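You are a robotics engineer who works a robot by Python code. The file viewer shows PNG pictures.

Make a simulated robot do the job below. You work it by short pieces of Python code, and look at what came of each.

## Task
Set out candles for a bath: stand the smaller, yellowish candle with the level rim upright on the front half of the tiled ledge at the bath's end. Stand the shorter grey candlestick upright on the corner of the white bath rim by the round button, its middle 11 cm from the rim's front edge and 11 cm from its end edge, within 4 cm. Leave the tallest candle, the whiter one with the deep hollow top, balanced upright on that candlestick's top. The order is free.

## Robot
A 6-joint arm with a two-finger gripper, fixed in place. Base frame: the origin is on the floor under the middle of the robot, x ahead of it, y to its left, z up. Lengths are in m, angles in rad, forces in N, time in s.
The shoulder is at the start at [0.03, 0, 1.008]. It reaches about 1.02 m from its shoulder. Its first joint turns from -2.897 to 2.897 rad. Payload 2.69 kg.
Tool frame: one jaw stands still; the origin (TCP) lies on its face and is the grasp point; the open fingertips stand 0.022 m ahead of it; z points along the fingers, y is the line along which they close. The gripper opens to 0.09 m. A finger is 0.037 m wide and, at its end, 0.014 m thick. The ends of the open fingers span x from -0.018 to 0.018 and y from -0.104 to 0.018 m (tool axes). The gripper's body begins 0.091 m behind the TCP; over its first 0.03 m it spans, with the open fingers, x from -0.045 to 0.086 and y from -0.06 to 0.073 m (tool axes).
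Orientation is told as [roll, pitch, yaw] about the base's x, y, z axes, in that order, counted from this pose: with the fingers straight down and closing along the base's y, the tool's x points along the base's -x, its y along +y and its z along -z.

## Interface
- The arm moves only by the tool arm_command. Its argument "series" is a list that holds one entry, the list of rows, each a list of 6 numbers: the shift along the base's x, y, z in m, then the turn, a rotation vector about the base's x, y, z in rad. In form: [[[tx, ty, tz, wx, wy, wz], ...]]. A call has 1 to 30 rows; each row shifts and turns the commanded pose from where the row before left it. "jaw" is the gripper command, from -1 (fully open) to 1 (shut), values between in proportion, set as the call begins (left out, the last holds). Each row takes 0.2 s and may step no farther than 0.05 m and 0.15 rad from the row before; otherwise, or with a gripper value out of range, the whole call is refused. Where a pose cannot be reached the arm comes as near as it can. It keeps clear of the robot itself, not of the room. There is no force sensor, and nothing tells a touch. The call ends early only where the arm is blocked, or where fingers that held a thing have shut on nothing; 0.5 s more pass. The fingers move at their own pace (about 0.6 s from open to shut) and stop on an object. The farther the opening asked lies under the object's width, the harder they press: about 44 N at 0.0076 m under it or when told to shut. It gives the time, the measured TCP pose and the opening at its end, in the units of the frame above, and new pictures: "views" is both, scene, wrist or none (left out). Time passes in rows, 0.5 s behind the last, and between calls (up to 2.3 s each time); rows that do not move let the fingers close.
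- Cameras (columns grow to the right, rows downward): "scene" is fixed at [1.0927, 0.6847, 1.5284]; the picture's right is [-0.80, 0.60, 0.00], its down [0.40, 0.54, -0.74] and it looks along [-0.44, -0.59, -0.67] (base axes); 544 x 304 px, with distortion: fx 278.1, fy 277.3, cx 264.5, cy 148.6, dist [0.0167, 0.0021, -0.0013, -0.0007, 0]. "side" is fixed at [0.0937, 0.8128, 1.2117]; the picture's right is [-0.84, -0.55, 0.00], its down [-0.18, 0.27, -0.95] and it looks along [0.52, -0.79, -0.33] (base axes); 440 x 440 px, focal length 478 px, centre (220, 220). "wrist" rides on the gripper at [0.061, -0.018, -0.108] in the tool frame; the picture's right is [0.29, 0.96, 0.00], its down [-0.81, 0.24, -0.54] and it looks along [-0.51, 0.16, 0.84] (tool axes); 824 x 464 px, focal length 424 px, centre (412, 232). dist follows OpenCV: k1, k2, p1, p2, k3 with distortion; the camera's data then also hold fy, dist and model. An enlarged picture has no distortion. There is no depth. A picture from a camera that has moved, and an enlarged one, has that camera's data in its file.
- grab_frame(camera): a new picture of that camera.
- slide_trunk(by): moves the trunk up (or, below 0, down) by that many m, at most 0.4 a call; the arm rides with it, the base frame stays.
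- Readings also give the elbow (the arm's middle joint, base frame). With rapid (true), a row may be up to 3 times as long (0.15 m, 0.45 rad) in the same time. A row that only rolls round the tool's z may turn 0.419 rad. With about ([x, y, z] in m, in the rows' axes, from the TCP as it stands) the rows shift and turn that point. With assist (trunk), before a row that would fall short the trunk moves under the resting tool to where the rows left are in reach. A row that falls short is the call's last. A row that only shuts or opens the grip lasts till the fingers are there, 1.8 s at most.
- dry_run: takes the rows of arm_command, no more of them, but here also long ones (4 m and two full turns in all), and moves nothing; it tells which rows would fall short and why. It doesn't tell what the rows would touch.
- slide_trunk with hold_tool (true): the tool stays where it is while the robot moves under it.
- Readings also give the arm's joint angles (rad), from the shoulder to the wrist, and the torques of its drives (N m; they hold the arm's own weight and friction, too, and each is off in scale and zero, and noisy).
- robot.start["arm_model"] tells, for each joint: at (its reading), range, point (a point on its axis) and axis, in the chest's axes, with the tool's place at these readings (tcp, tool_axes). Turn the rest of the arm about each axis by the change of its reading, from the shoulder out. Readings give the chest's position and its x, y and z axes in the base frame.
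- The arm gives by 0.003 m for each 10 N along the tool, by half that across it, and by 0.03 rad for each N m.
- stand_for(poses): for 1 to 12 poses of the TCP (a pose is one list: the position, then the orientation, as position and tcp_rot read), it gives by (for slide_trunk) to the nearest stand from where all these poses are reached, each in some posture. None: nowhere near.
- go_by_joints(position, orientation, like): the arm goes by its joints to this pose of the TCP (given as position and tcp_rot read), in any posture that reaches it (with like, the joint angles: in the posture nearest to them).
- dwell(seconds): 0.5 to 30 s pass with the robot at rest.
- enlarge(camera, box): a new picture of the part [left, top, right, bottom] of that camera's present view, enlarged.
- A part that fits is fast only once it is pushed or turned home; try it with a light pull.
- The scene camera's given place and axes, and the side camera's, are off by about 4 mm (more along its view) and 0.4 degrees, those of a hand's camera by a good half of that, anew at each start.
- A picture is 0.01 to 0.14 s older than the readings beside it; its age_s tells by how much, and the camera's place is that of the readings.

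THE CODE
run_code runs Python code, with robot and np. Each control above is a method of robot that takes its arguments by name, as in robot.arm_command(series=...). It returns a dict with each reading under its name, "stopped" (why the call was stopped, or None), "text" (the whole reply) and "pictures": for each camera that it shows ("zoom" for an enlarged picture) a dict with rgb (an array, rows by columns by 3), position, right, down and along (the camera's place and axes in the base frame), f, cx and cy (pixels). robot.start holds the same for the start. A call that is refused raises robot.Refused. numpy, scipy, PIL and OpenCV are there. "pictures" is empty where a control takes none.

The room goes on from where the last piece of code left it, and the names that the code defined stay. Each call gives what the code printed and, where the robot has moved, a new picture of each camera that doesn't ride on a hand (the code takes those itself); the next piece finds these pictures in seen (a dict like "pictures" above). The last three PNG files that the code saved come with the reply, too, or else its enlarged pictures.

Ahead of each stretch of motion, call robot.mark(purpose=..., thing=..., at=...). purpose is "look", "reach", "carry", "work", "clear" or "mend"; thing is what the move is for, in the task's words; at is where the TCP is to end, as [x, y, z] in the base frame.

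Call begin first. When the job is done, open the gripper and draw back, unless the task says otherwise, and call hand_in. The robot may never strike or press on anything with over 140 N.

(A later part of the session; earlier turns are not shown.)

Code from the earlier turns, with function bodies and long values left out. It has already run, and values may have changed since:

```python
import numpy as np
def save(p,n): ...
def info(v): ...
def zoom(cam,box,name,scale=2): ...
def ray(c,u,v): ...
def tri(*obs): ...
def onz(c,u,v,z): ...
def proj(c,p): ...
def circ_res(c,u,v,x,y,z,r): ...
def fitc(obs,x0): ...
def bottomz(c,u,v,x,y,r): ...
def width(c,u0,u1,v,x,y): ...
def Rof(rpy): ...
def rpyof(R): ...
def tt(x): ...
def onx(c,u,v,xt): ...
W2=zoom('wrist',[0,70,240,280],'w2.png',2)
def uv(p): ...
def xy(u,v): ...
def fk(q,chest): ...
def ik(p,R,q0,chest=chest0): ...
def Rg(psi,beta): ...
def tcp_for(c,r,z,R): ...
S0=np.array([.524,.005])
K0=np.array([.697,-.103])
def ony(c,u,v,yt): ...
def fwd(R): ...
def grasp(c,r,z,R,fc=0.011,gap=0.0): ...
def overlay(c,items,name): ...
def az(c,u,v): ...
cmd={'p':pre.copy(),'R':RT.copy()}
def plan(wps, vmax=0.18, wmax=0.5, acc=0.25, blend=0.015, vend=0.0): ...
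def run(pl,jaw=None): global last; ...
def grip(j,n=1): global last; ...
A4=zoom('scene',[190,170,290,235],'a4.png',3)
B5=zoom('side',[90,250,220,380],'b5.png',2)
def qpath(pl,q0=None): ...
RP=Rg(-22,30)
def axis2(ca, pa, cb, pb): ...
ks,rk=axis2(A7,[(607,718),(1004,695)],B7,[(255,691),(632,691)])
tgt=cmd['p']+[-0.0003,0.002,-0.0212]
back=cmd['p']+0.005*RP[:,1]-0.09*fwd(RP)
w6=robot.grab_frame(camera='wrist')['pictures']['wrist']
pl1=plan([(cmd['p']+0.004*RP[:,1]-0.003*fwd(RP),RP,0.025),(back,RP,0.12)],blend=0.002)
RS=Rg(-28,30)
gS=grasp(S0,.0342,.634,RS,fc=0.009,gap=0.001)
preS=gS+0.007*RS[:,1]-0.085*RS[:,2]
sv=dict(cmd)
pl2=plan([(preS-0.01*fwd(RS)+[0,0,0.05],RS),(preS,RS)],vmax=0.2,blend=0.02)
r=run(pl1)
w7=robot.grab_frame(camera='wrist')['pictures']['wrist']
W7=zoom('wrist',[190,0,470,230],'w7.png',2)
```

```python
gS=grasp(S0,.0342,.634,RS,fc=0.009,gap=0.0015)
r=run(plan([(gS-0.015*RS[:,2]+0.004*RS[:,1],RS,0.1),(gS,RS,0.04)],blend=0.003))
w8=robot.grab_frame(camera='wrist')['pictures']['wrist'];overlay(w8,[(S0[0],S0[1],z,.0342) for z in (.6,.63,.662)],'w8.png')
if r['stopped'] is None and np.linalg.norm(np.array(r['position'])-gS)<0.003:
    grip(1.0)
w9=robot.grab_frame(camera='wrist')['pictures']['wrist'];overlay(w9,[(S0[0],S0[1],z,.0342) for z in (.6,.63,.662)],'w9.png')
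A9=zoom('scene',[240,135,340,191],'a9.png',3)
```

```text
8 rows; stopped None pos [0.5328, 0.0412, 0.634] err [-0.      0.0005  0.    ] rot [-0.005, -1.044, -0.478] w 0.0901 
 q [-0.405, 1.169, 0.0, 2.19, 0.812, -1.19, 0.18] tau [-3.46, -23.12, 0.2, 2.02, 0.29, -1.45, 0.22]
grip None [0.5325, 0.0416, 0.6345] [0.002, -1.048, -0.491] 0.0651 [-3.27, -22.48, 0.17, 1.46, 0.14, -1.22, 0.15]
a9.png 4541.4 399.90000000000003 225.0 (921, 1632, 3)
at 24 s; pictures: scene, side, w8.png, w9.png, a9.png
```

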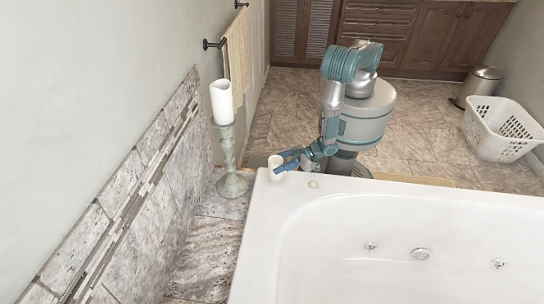

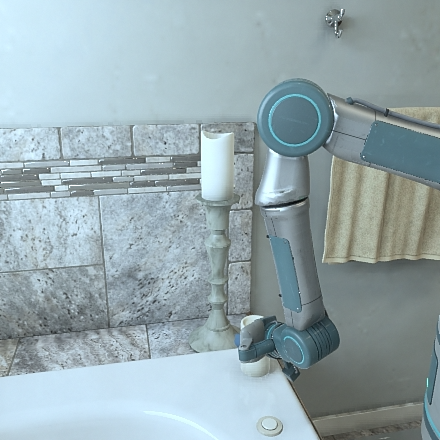

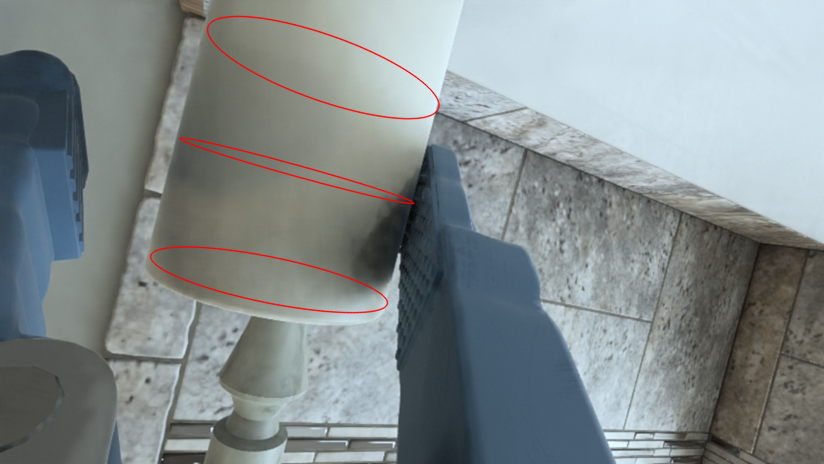

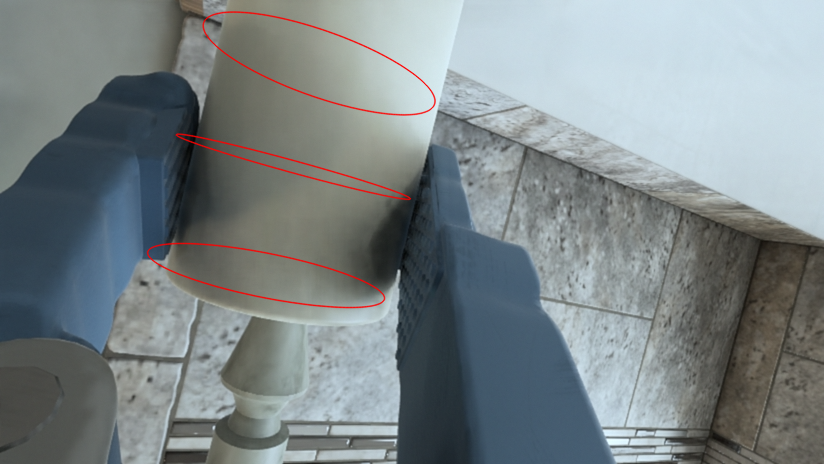

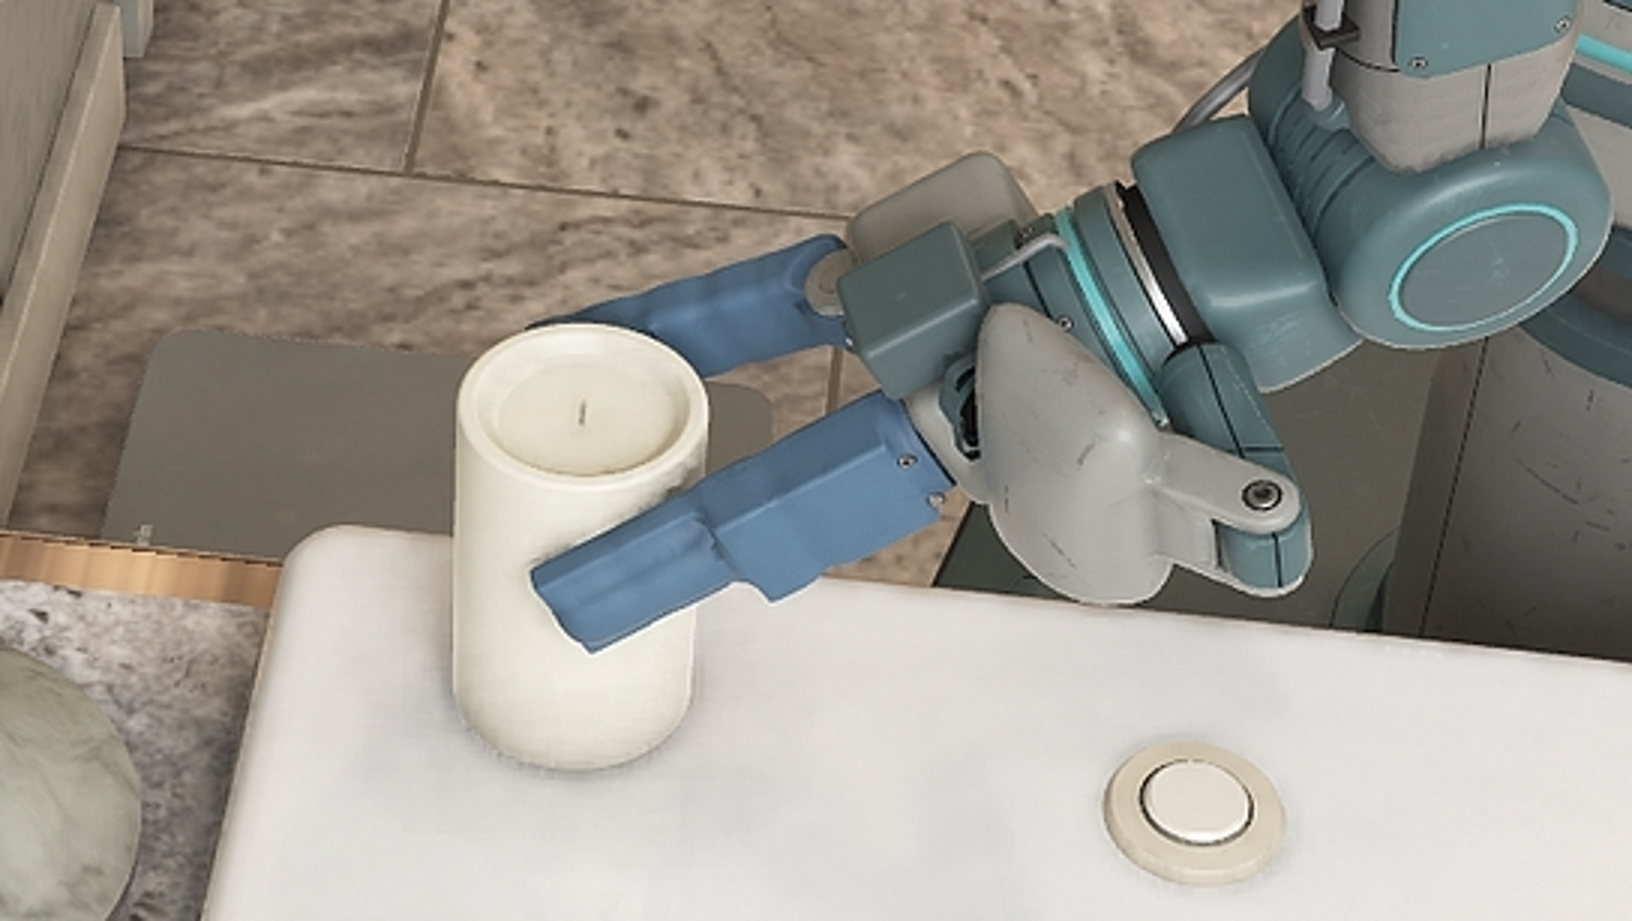

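```python
S1=xy(.60,-.555);RS1=Rg(-17,30)
putS=grasp(S1,.0342,.634-.046,RS1,fc=0.009)
robot.mark(purpose='carry',thing='smaller, yellowish candle',at=[float(a) for a in putS])
pl=plan([(gS+[0,0,0.04],RS,0.1),(np.r_[putS[:2],.668],RS1),(putS+[0,0,.015],RS1,0.08)],vmax=0.18,blend=0.012)
for (p,R),qq in zip(pl[1],qpath(pl)):
    c=p-.0342*R[:,1]+.009*fwd(R);print(uv(c),'bottom',round(p[2]-.087,3),'to stick',round(np.linalg.norm(c[:2]-K0),3),qq)
d=robot.dry_run(series=[pl[0]])['text'];print(d)
if 'every row' in d: run(pl)
w10=robot.grab_frame(camera='wrist')['pictures']['wrist'];save(w10,'w.png')
A10=zoom('scene',[190,170,290,235],'a10.png',3)
B10=zoom('side',[90,250,220,380],'b10.png',2)
```

```text
[ 0.3755 -0.3665] bottom 0.547 to stick 0.204 [-0.4063  1.1816  0.      2.1733  0.8166 -1.1874  0.1787]
[ 0.3755 -0.3666] bottom 0.551 to stick 0.204 [-0.4063  1.1697 -0.      2.1814  0.8178 -1.1848  0.1757]
[ 0.3756 -0.3667] bottom 0.565 to stick 0.204 [-0.4062  1.1337 -0.      2.2046  0.8213 -1.1761  0.1656]
[ 0.3796 -0.37  ] bottom 0.583 to stick 0.2 [-0.4005  1.0851 -0.      2.2229  0.8223 -1.1567  0.1402]
[ 0.3977 -0.3853] bottom 0.586 to stick 0.182 [-0.3762  1.0731 -0.      2.1775  0.8039 -1.1212  0.0903]
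[ 0.4229 -0.4065] bottom 0.586 to stick 0.159 [-0.3463  1.0772 -0.      2.1012  0.7801 -1.0731  0.0295]
[ 0.4496 -0.429 ] bottom 0.585 to stick 0.14 [-0.3187  1.0871 -0.      2.0157  0.7601 -1.0189 -0.0312]
[ 0.4763 -0.4514] bottom 0.584 to stick 0.127 [-0.2945  1.1026  0.      1.925   0.7453 -0.9615 -0.0896]
[ 0.503  -0.4738] bottom 0.584 to stick 0.124 [-0.2732  1.1234 -0.      1.8286  0.7359 -0.9012 -0.1469]
[ 0.5297 -0.4962] bottom 0.583 to stick 0.13 [-0.2542  1.1498 -0.      1.7256  0.7325 -0.838  -0.2049]
[ 0.5565 -0.5186] bottom 0.582 to stick 0.144 [-0.2373  1.182   0.      1.615   0.7366 -0.7717 -0.2655]
[ 0.5796 -0.538 ] bottom 0.581 to stick 0.162 [-0.224   1.2153 -0.      1.5114  0.7479 -0.7116 -0.3225]
[ 0.5953 -0.551 ] bottom 0.577 to stick 0.176 [-0.2157  1.2486  0.      1.4312  0.759  -0.6711 -0.3623]
[ 0.5997 -0.5547] bottom 0.564 to stick 0.18 [-0.2134  1.2861  0.      1.3873  0.7568 -0.6646 -0.3663]
[ 0.6   -0.555] bottom 0.549 to stick 0.18 [-0.2133  1.3206  0.      1.359   0.7507 -0.669  -0.3591]
[ 0.6   -0.555] bottom 0.533 to stick 0.18 [-0.2133  1.3551 -0.      1.3305  0.7456 -0.6734 -0.3525]
[ 0.6   -0.555] bottom 0.52 to stick 0.18 [-0.2133  1.3853 -0.      1.3043  0.7422 -0.6763 -0.3482]
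[ 0.6   -0.555] bottom 0.516 to stick 0.18 [-0.2133  1.3958 -0.      1.2949  0.7413 -0.6771 -0.347 ]
every row is in reach
17 rows; stopped None pos [0.8179, 0.0665, 0.6018] err [-0.0002 -0.0007 -0.0012] rot [0.002, -1.045, -0.299] w 0.0651 
 q [-0.213, 1.379, 0.0, 1.319, 0.737, -0.684, -0.335] tau [-3.09, -33.68, 0.1, -6.73, -0.34, -2.11, 0.03]
a10.png 3935.3999999999996 1161.6 -304.5 (921, 1632, 3)
b10.png 3232.4 880.0 -203.0 (880, 880, 3)
at 27 s; pictures: scene, side, w.png, a10.png, b10.png
```

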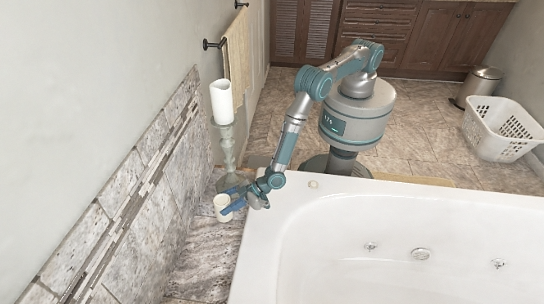

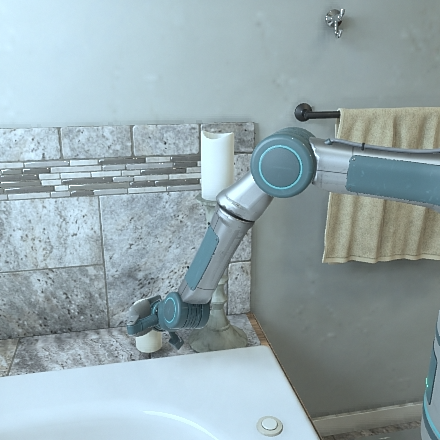

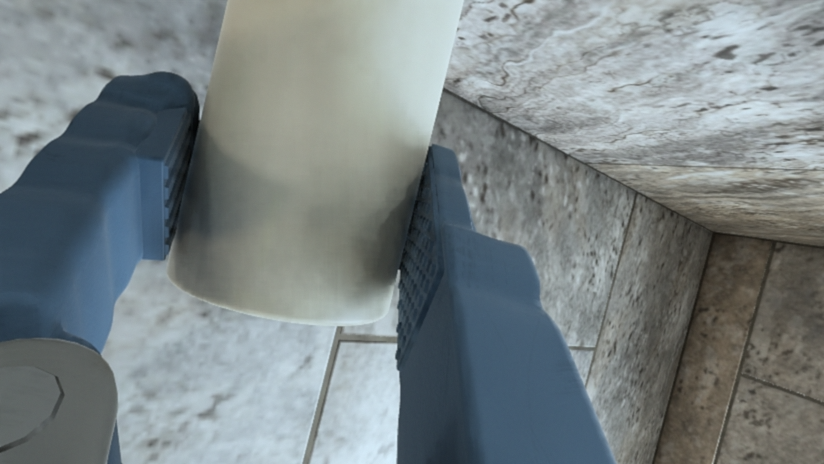

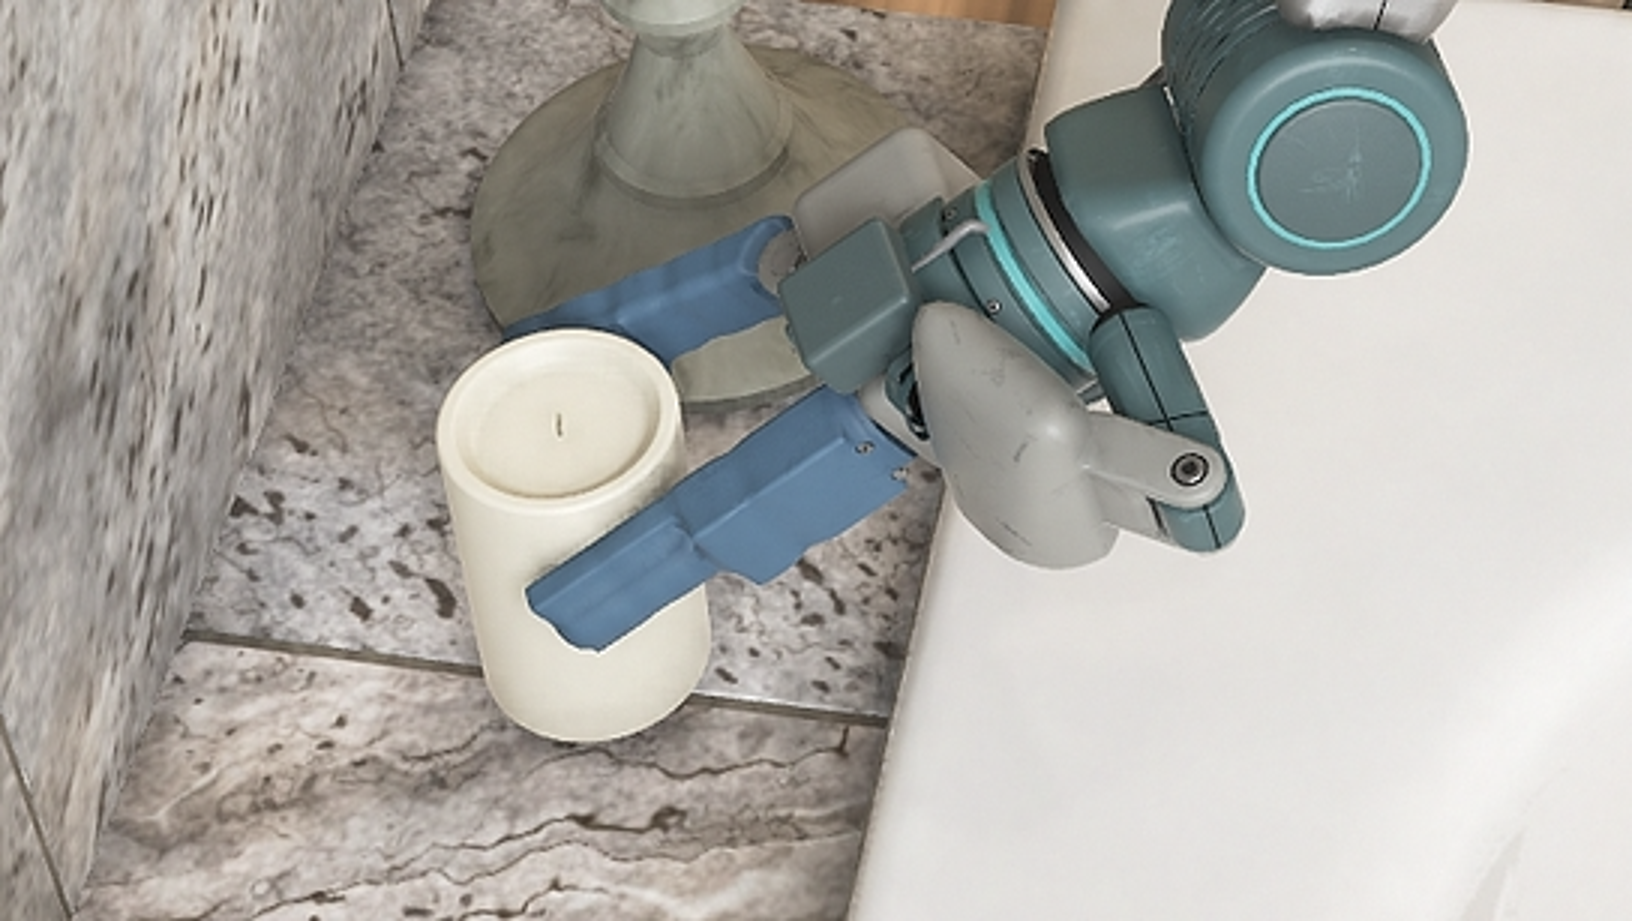

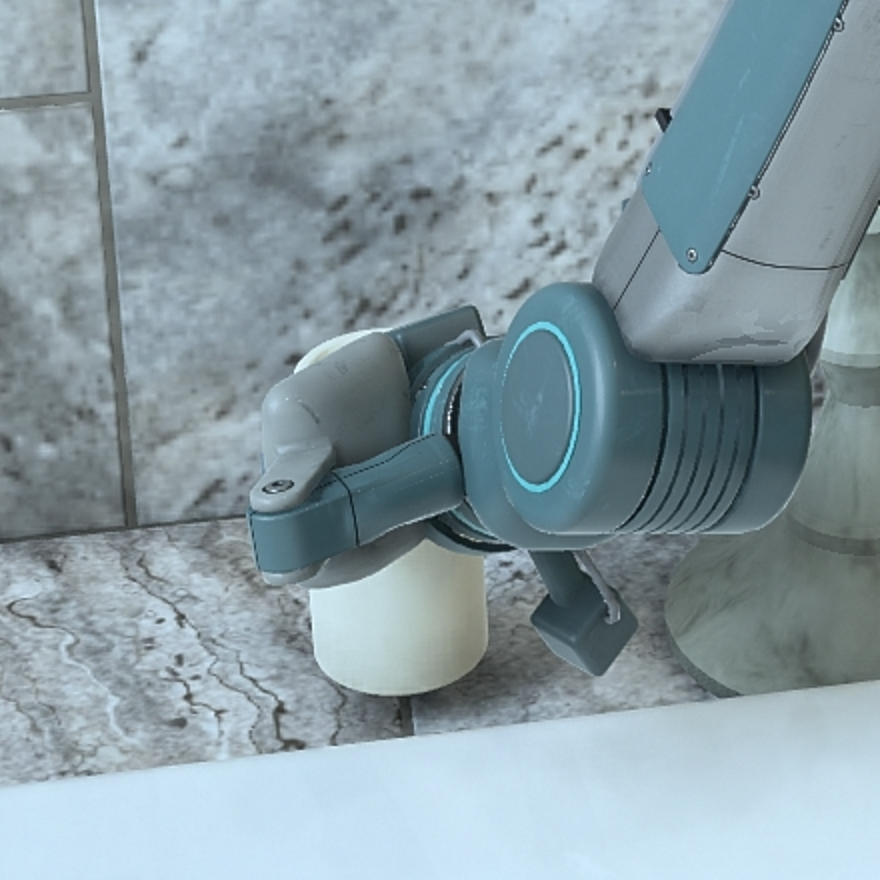

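```python
cs,rs=axis2(A10,[(476,660),(709,650)],B10,[(312,640),(487,640)]);print(cs,rs)
print('small bottom',bottomz(A10,600,743,*cs,.033),bottomz(B10,400,695,*cs,.033))
c0,r0=axis2(A4,[(394,690),(651,680)],B5,[(295,640),(495,640)]);print(c0,r0)
print('tall bottom',bottomz(A4,535,783,*c0,.037),bottomz(B5,396,704,*c0,.037))
print('grout/wall',tri((A10,186,636),(W2,812,322)))
```

```text
[0.8196 0.0329] [0.0342 0.0325]
small bottom 0.5232551547556523 0.5128274584567809
[0.8368 0.0169] [0.0379 0.0379]
tall bottom 0.5037503324496211 0.49591883574852713
grout/wall (array([ 0.9067, -0.0873,  0.4692]), [0.0033, 0.0033])
at 27 s; pictures: none, as the robot has not moved
```

```python
run(plan([(cmd['p']+[0,0,-0.018],RS1)],vmax=0.03,acc=0.08))
A11=zoom('scene',[190,170,290,235],'a11.png',3)
B11=zoom('side',[90,250,220,380],'b11.png',2)
```

```text
5 rows; stopped None pos [0.8193, 0.0676, 0.5849] err [ 0.0012  0.0004 -0.0001] rot [0.0, -1.045, -0.299] w 0.0651 
 q [-0.213, 1.419, 0.0, 1.283, 0.733, -0.688, -0.332] tau [-3.52, -33.24, 0.16, -5.97, -0.25, -1.99, 0.04]
a11.png 3935.3999999999996 1161.6 -304.5 (921, 1632, 3)
b11.png 3232.4 880.0 -203.0 (880, 880, 3)
at 29 s; pictures: scene, side, a11.png, b11.png
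```

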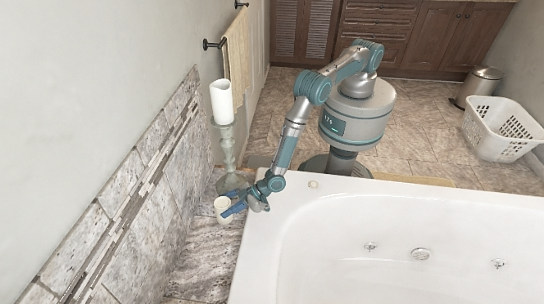

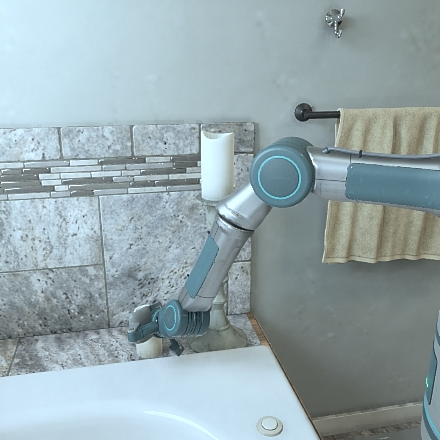

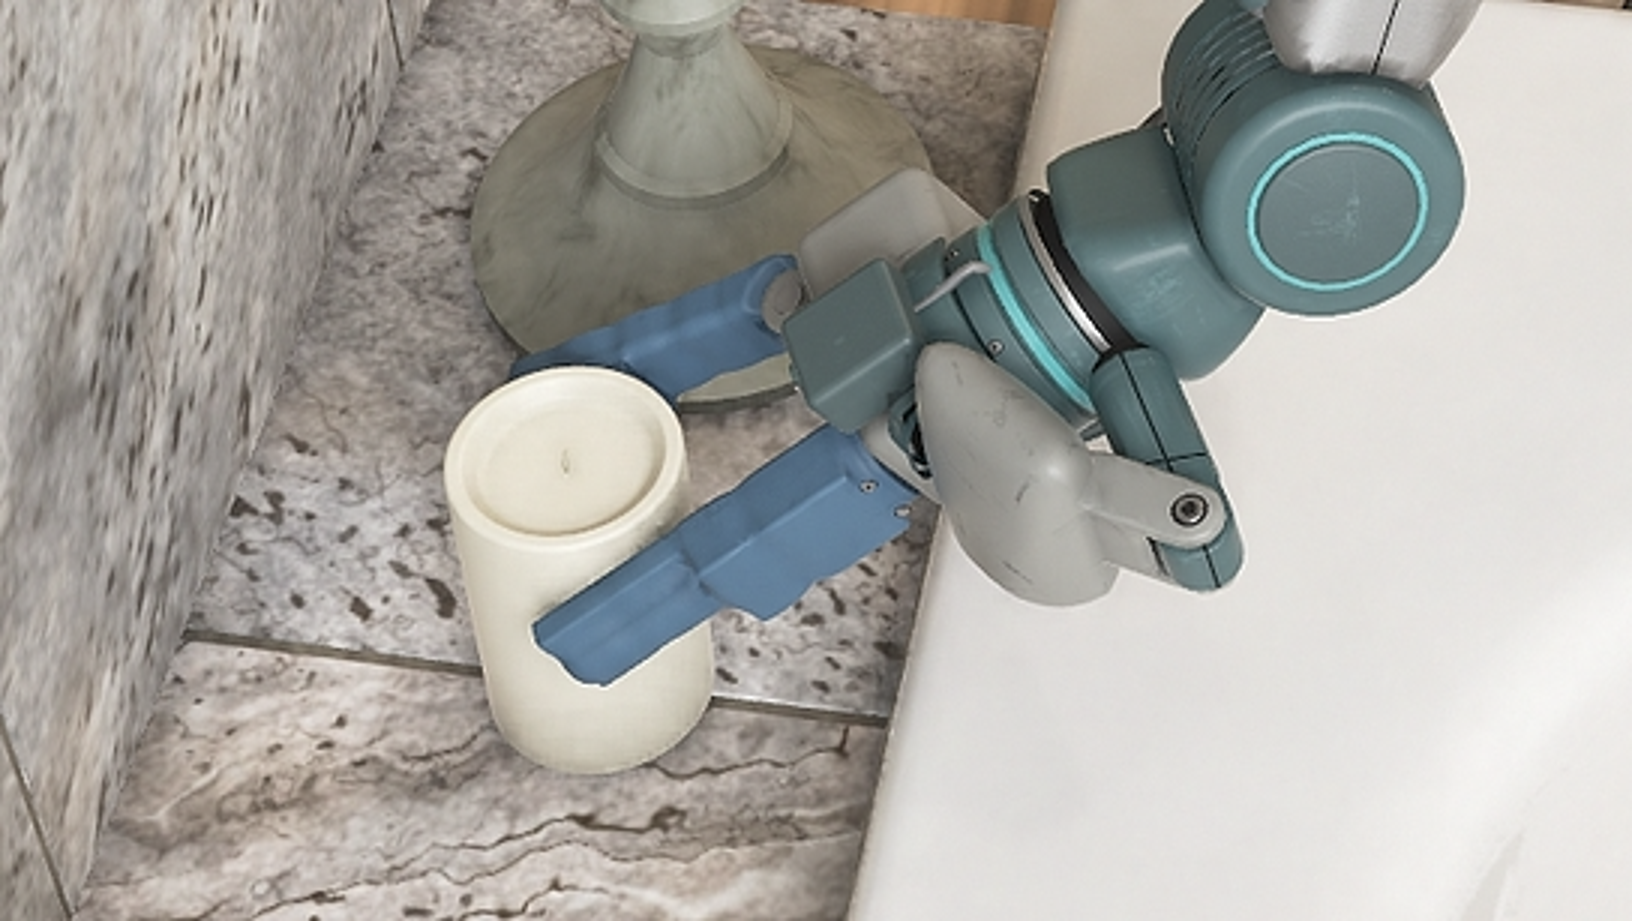

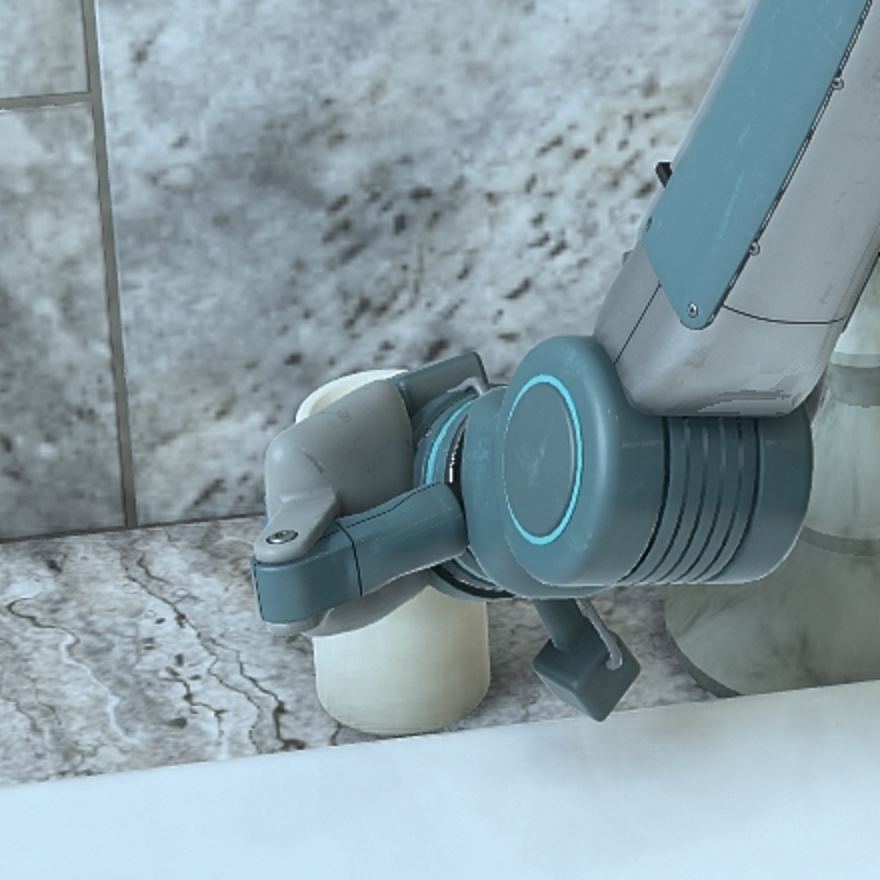

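```python
run(plan([(cmd['p']+[0,0,-0.002],RS1)],vmax=0.02,acc=0.2))
```

```text
2 rows; stopped None pos [0.8193, 0.0677, 0.5848] err [0.0012 0.0005 0.0018] rot [0.001, -1.046, -0.3] w 0.0651 
 q [-0.213, 1.422, 0.0, 1.279, 0.733, -0.688, -0.332] tau [-3.81, -29.16, 0.3, -4.82, -0.26, -0.94, 0.17]
at 29 s; pictures: scene, side
```

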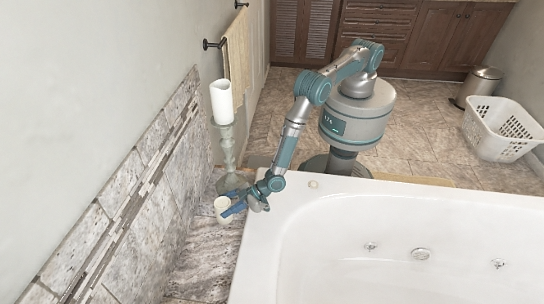

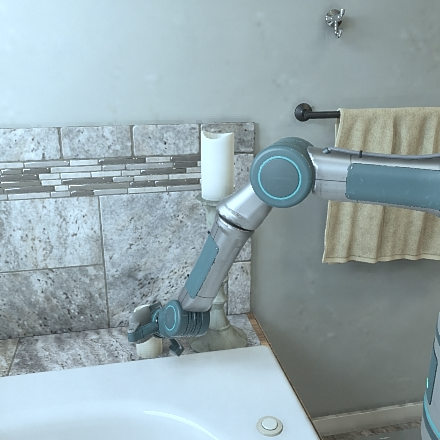

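```python
K0=np.array([.6972,-.1025])
RK=Rg(-30,0);gK=grasp(K0,.028,.834,RK,fc=-0.003,gap=0.001);preK=gK+0.008*RK[:,1]-0.095*RK[:,2]
back=cmd['p']+0.007*RS1[:,1]-0.08*RS1[:,2]
pl1=plan([(cmd['p']+0.005*RS1[:,1]-0.004*RS1[:,2],RS1,0.03),(back,RS1,0.12)],blend=0.002)
sv=dict(cmd);cmd['p']=back
pl2=plan([(np.array([.655,.065,.73]),Rg(-23,16)),(preK,RK)],vmax=0.18,blend=0.03);cmd.update(sv)
for (p,R),qq in zip(pl2[1],qpath(pl2)):
    print(p,qq,'jaw to axis',round(np.linalg.norm((p-.104*R[:,1])[:2]-K0),3),round(np.linalg.norm((p+.022*R[:,2])[:2]-K0),3))
d=robot.dry_run(series=[pl1[0]+pl2[0]])['text'];print(d)
robot.mark(purpose='clear',thing='smaller, yellowish candle',at=[float(a) for a in back])
grip(-1.0)
w12=robot.grab_frame(camera='wrist')['pictures']['wrist'];save(w12,'w12.png')
if 'every row' in d:
    r=run(pl1)
    if r['stopped'] is None:
        robot.mark(purpose='reach',thing='grey candlestick',at=[float(a) for a in gK])
        run(pl2)
W13=zoom('wrist',[120,0,520,330],'w13.png',2);overlay(W13,[(K0[0],K0[1],z,rr) for z,rr in ((.779,.033),(.821,.0273),(.843,.028),(.895,.0535))],'w13.png')
A13=zoom('scene',[150,65,350,235],'a13.png',3)
```

```text
[0.7539 0.0941 0.623 ] [-0.2857  1.2786  0.      1.5649  0.7192 -0.8089 -0.2256] jaw to axis 0.101 0.205
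[0.7509 0.0932 0.6263] [-0.2877  1.2712 -0.      1.5808  0.718  -0.8235 -0.2185] jaw to axis 0.099 0.203
[0.7418 0.0905 0.6361] [-0.2937  1.2496 -0.      1.627   0.716  -0.867  -0.1984] jaw to axis 0.095 0.197
[0.7266 0.0861 0.6525] [-0.304   1.2154  0.      1.7001  0.7172 -0.9375 -0.1681] jaw to axis 0.09 0.188
[0.7055 0.0798 0.6754] [-0.3189  1.1713  0.      1.7948  0.7263 -1.032  -0.1303] jaw to axis 0.089 0.178
[0.6831 0.0726 0.7003] [-0.3348  1.1271  0.      1.8893  0.7434 -1.1304 -0.0934] jaw to axis 0.094 0.168
[0.6636 0.0618 0.7264] [-0.3432  1.0867  0.      1.9717  0.7621 -1.2255 -0.0627] jaw to axis 0.101 0.157
[0.652  0.044  0.7533] [-0.3314  1.0526  0.      2.0318  0.7711 -1.3134 -0.0447] jaw to axis 0.103 0.14
[0.6461 0.0225 0.7794] [-0.3048  1.024   0.      2.0731  0.7703 -1.3921 -0.036 ] jaw to axis 0.102 0.12
[0.6416 0.002  0.8032] [-0.2753  0.9992  0.      2.1041  0.766  -1.4604 -0.0306] jaw to axis 0.105 0.101
[ 0.6385 -0.0127  0.8203] [-0.2523  0.9817 -0.      2.1236  0.7616 -1.5078 -0.0274] jaw to axis 0.109 0.088
[ 0.6367 -0.0215  0.8306] [-0.2379  0.9713 -0.      2.1343  0.7584 -1.5354 -0.0257] jaw to axis 0.113 0.081
[ 0.636  -0.0245  0.834 ] [-0.2329  0.9679  0.      2.1376  0.7572 -1.5445 -0.0251] jaw to axis 0.114 0.079
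every row is in reach
grip None [0.8183, 0.0665, 0.5834] [0.0, -1.047, -0.299] 0.0901 [-1.97, -31.5, 0.25, -4.63, -0.08, -1.64, 0.19]
7 rows; stopped None pos [0.754, 0.0943, 0.6226] err [ 0.0001  0.0002 -0.0004] rot [-0.001, -1.049, -0.294] w 0.0901 
 q [-0.286, 1.269, 0.0, 1.576, 0.719, -0.815, -0.222] tau [-3.07, -28.38, 0.11, -4.07, -0.07, -1.28, 0.14]
12 rows; stopped None pos [0.6356, -0.0256, 0.8348] err [-0.0004 -0.0011  0.0008] rot [1.15, -1.567, -1.67] w 0.0901 
 q [-0.23, 0.956, 0.0, 2.149, 0.752, -1.546, -0.019] tau [-3.57, -23.36, 0.38, -1.38, 0.15, -1.72, 0.21]
w13.png 1191.6 1082.8 652.4 (928, 1648, 3)
a13.png 1505.6999999999998 893.4000000000001 452.40000000000003 (921, 1632, 3)
at 35 s; pictures: scene, side, w12.png, w13.png, a13.png
```

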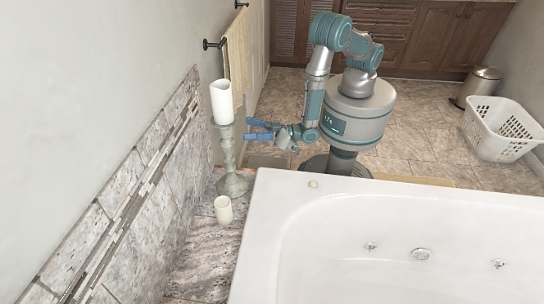

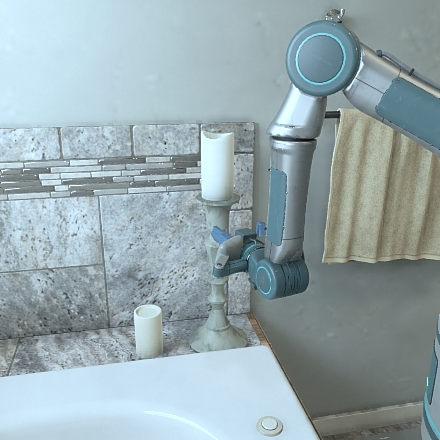

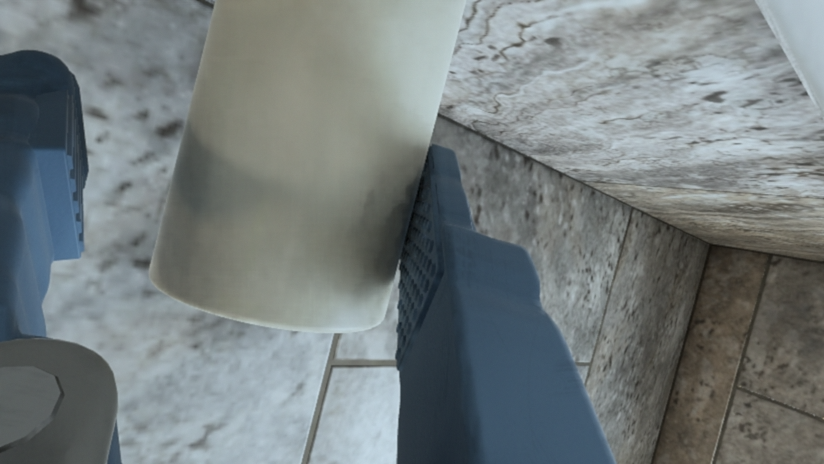

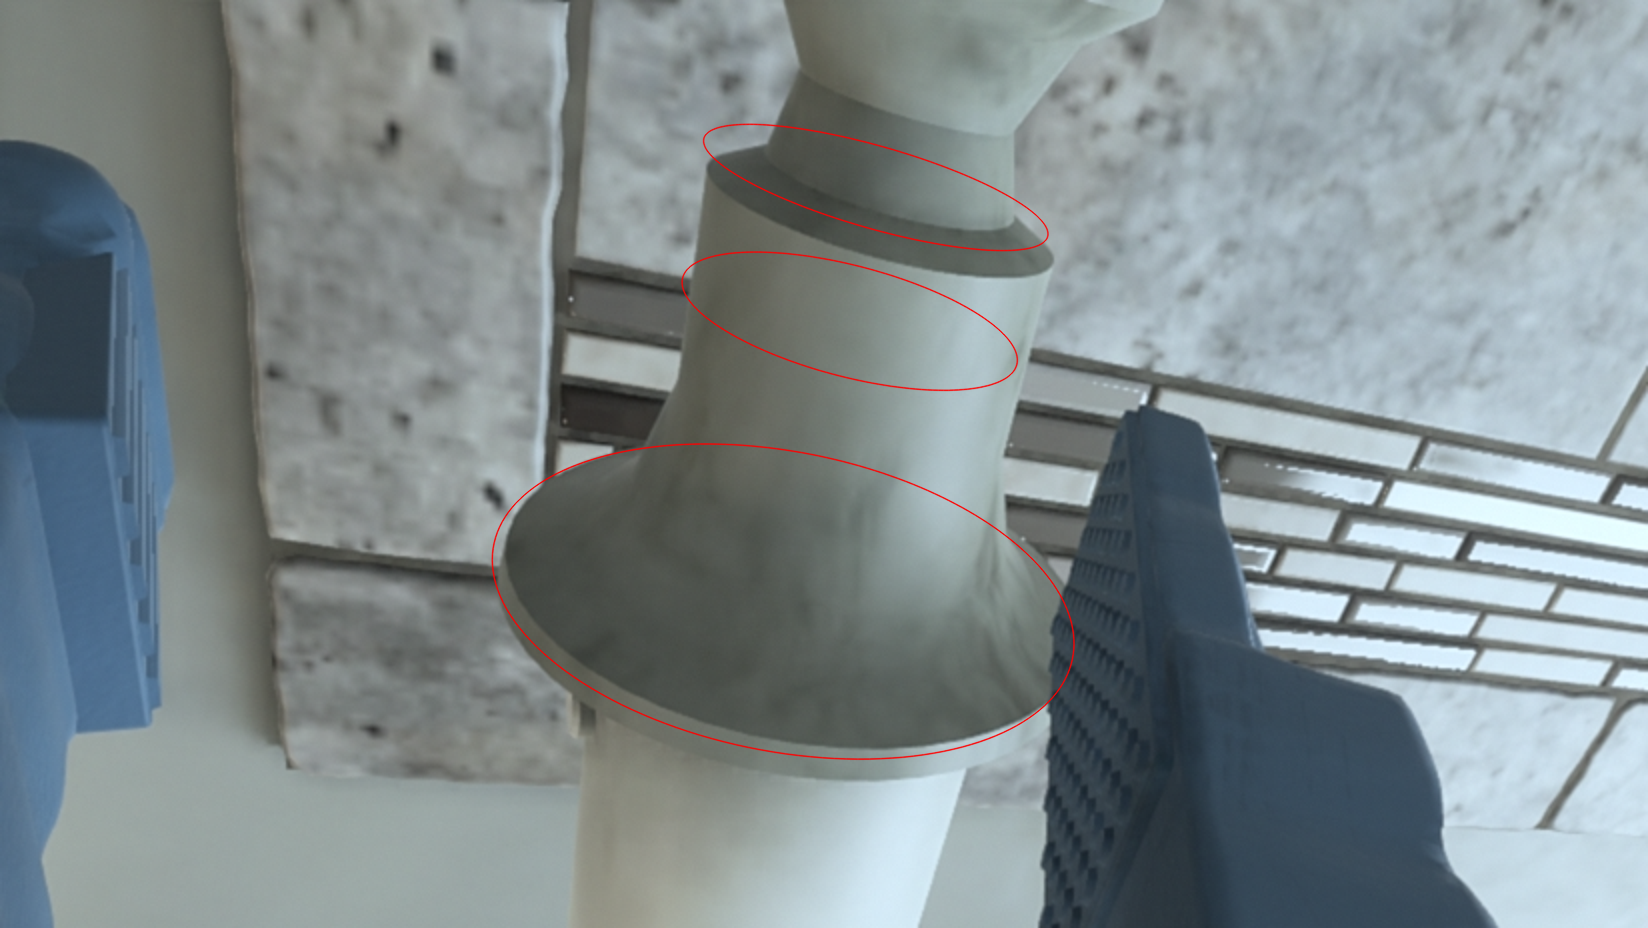

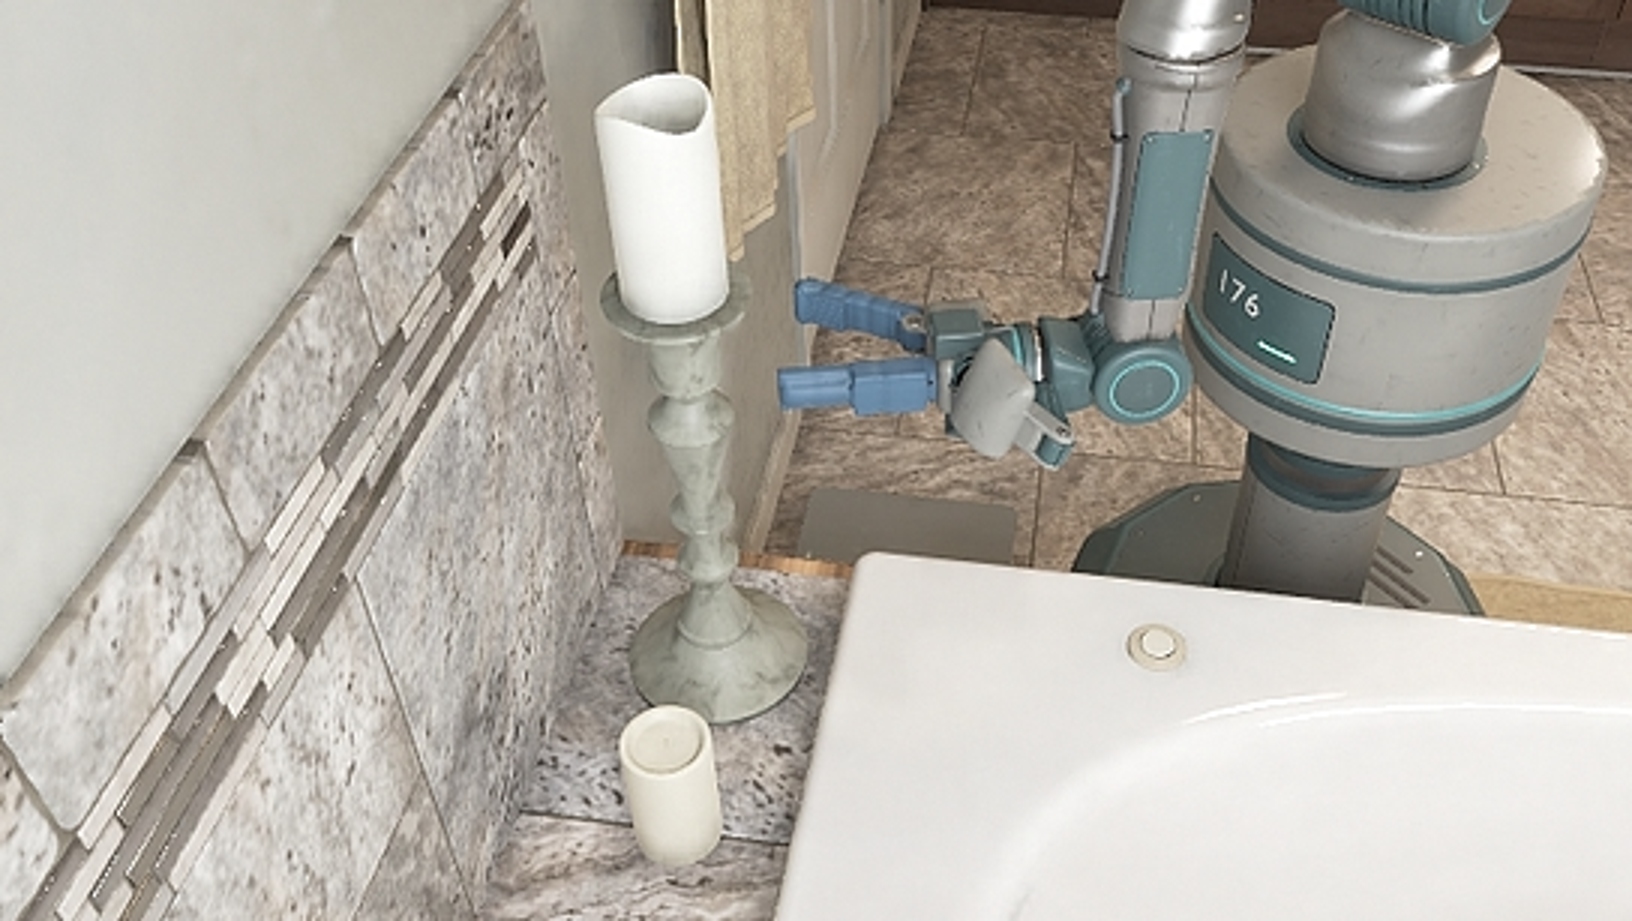

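```python
Kw=K0+0.0015*RK[:2,1]
gK=grasp(Kw,.028,.839,RK,fc=-0.005,gap=0.0008)
r=run(plan([(gK-0.018*RK[:,2]+0.005*RK[:,1],RK,0.1),(gK,RK,0.03)],blend=0.003))
w14=robot.grab_frame(camera='wrist')['pictures']['wrist'];overlay(w14,[(Kw[0],Kw[1],z,rr) for z,rr in ((.825,.0273),(.847,.028),(.899,.0535))],'w14.png')
A14=zoom('scene',[185,75,285,160],'a14.png',3)
```

```text
9 rows; stopped None pos [0.7164, -0.0793, 0.8395] err [-0.0003 -0.0005  0.0005] rot [1.416, -1.569, -1.936] w 0.0901 
 q [-0.084, 0.986, 0.0, 1.939, 0.616, -1.396, -0.12] tau [-1.2, -25.76, 0.27, -3.1, 0.54, -1.59, 0.17]
a14.png 3012.8999999999996 1134.3000000000002 797.4000000000001 (921, 1632, 3)
at 37 s; pictures: scene, side, w14.png, a14.png
```

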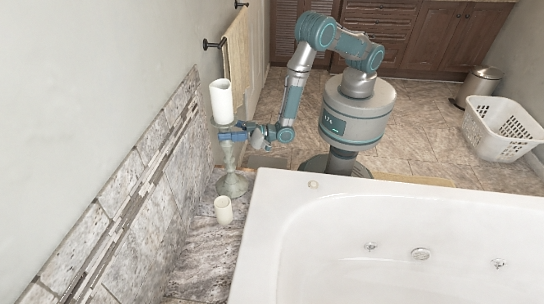

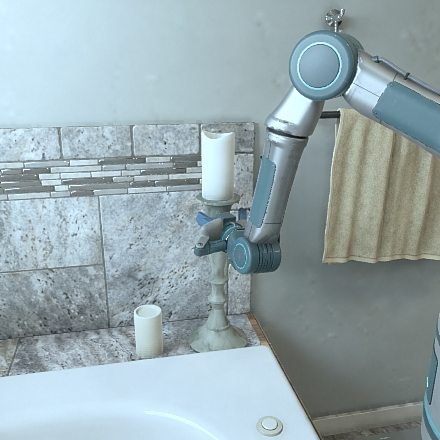

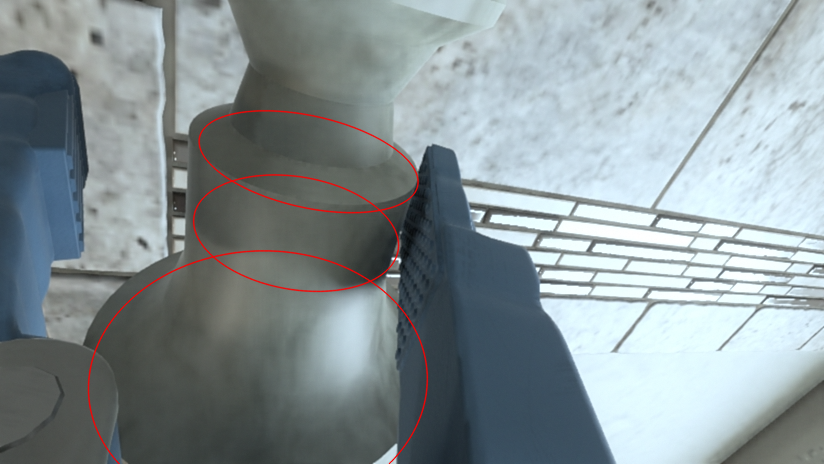

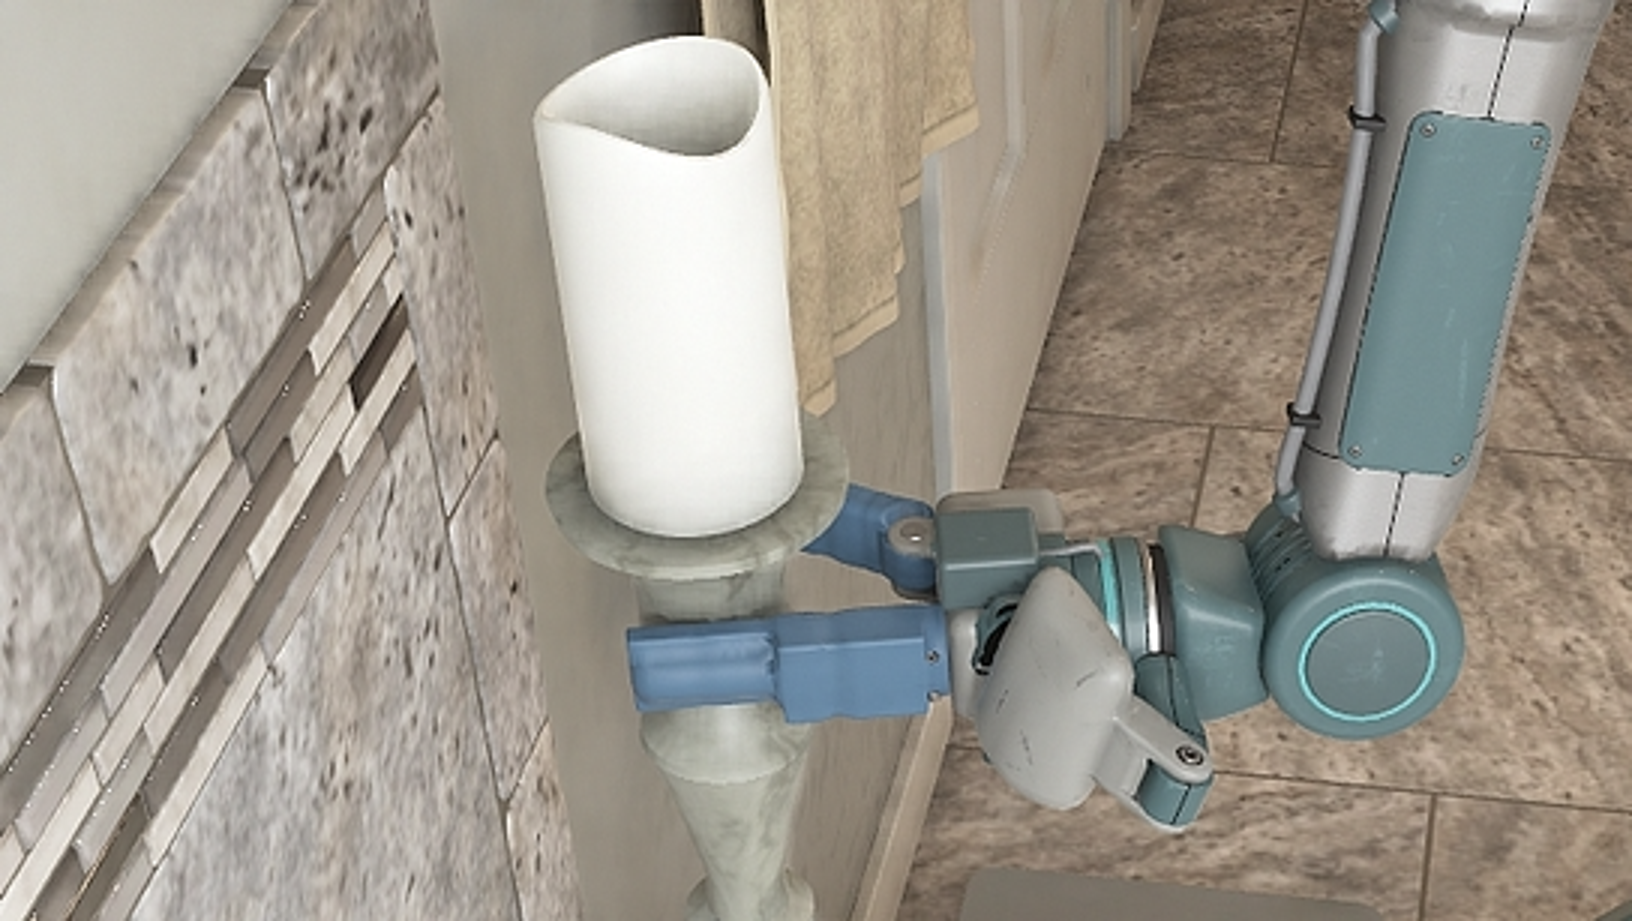

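```python
grip(1.0)
w15=robot.grab_frame(camera='wrist')['pictures']['wrist'];overlay(w15,[(Kw[0],Kw[1],z,rr) for z,rr in ((.825,.0273),(.847,.028),(.899,.0535))],'w15.png')
A15=zoom('scene',[150,65,350,235],'a15.png',3)
B15=zoom('side',[110,120,350,440],'b15.png',3)
K1=xy(.425,-.347)
overlay(A15,[(K1[0],K1[1],.549,.079),(K1[0],K1[1],.549,.002)],'a15.png')
overlay(B15,[(K1[0],K1[1],.545,.079),(K1[0],K1[1],.545,.002)],'b15.png')
```

```text
grip None [0.7174, -0.0784, 0.8384] [-1.078, -1.569, 0.555] 0.0655 [-1.54, -25.43, 0.21, -2.55, 0.52, -1.79, 0.22]
a15.png 1505.6999999999998 893.4000000000001 452.40000000000003 (921, 1632, 3)
b15.png 1969.8000000000002 618.5999999999999 412.5 (1320, 1320, 3)
at 38 s; pictures: scene, side, w15.png, a15.png, b15.png
```

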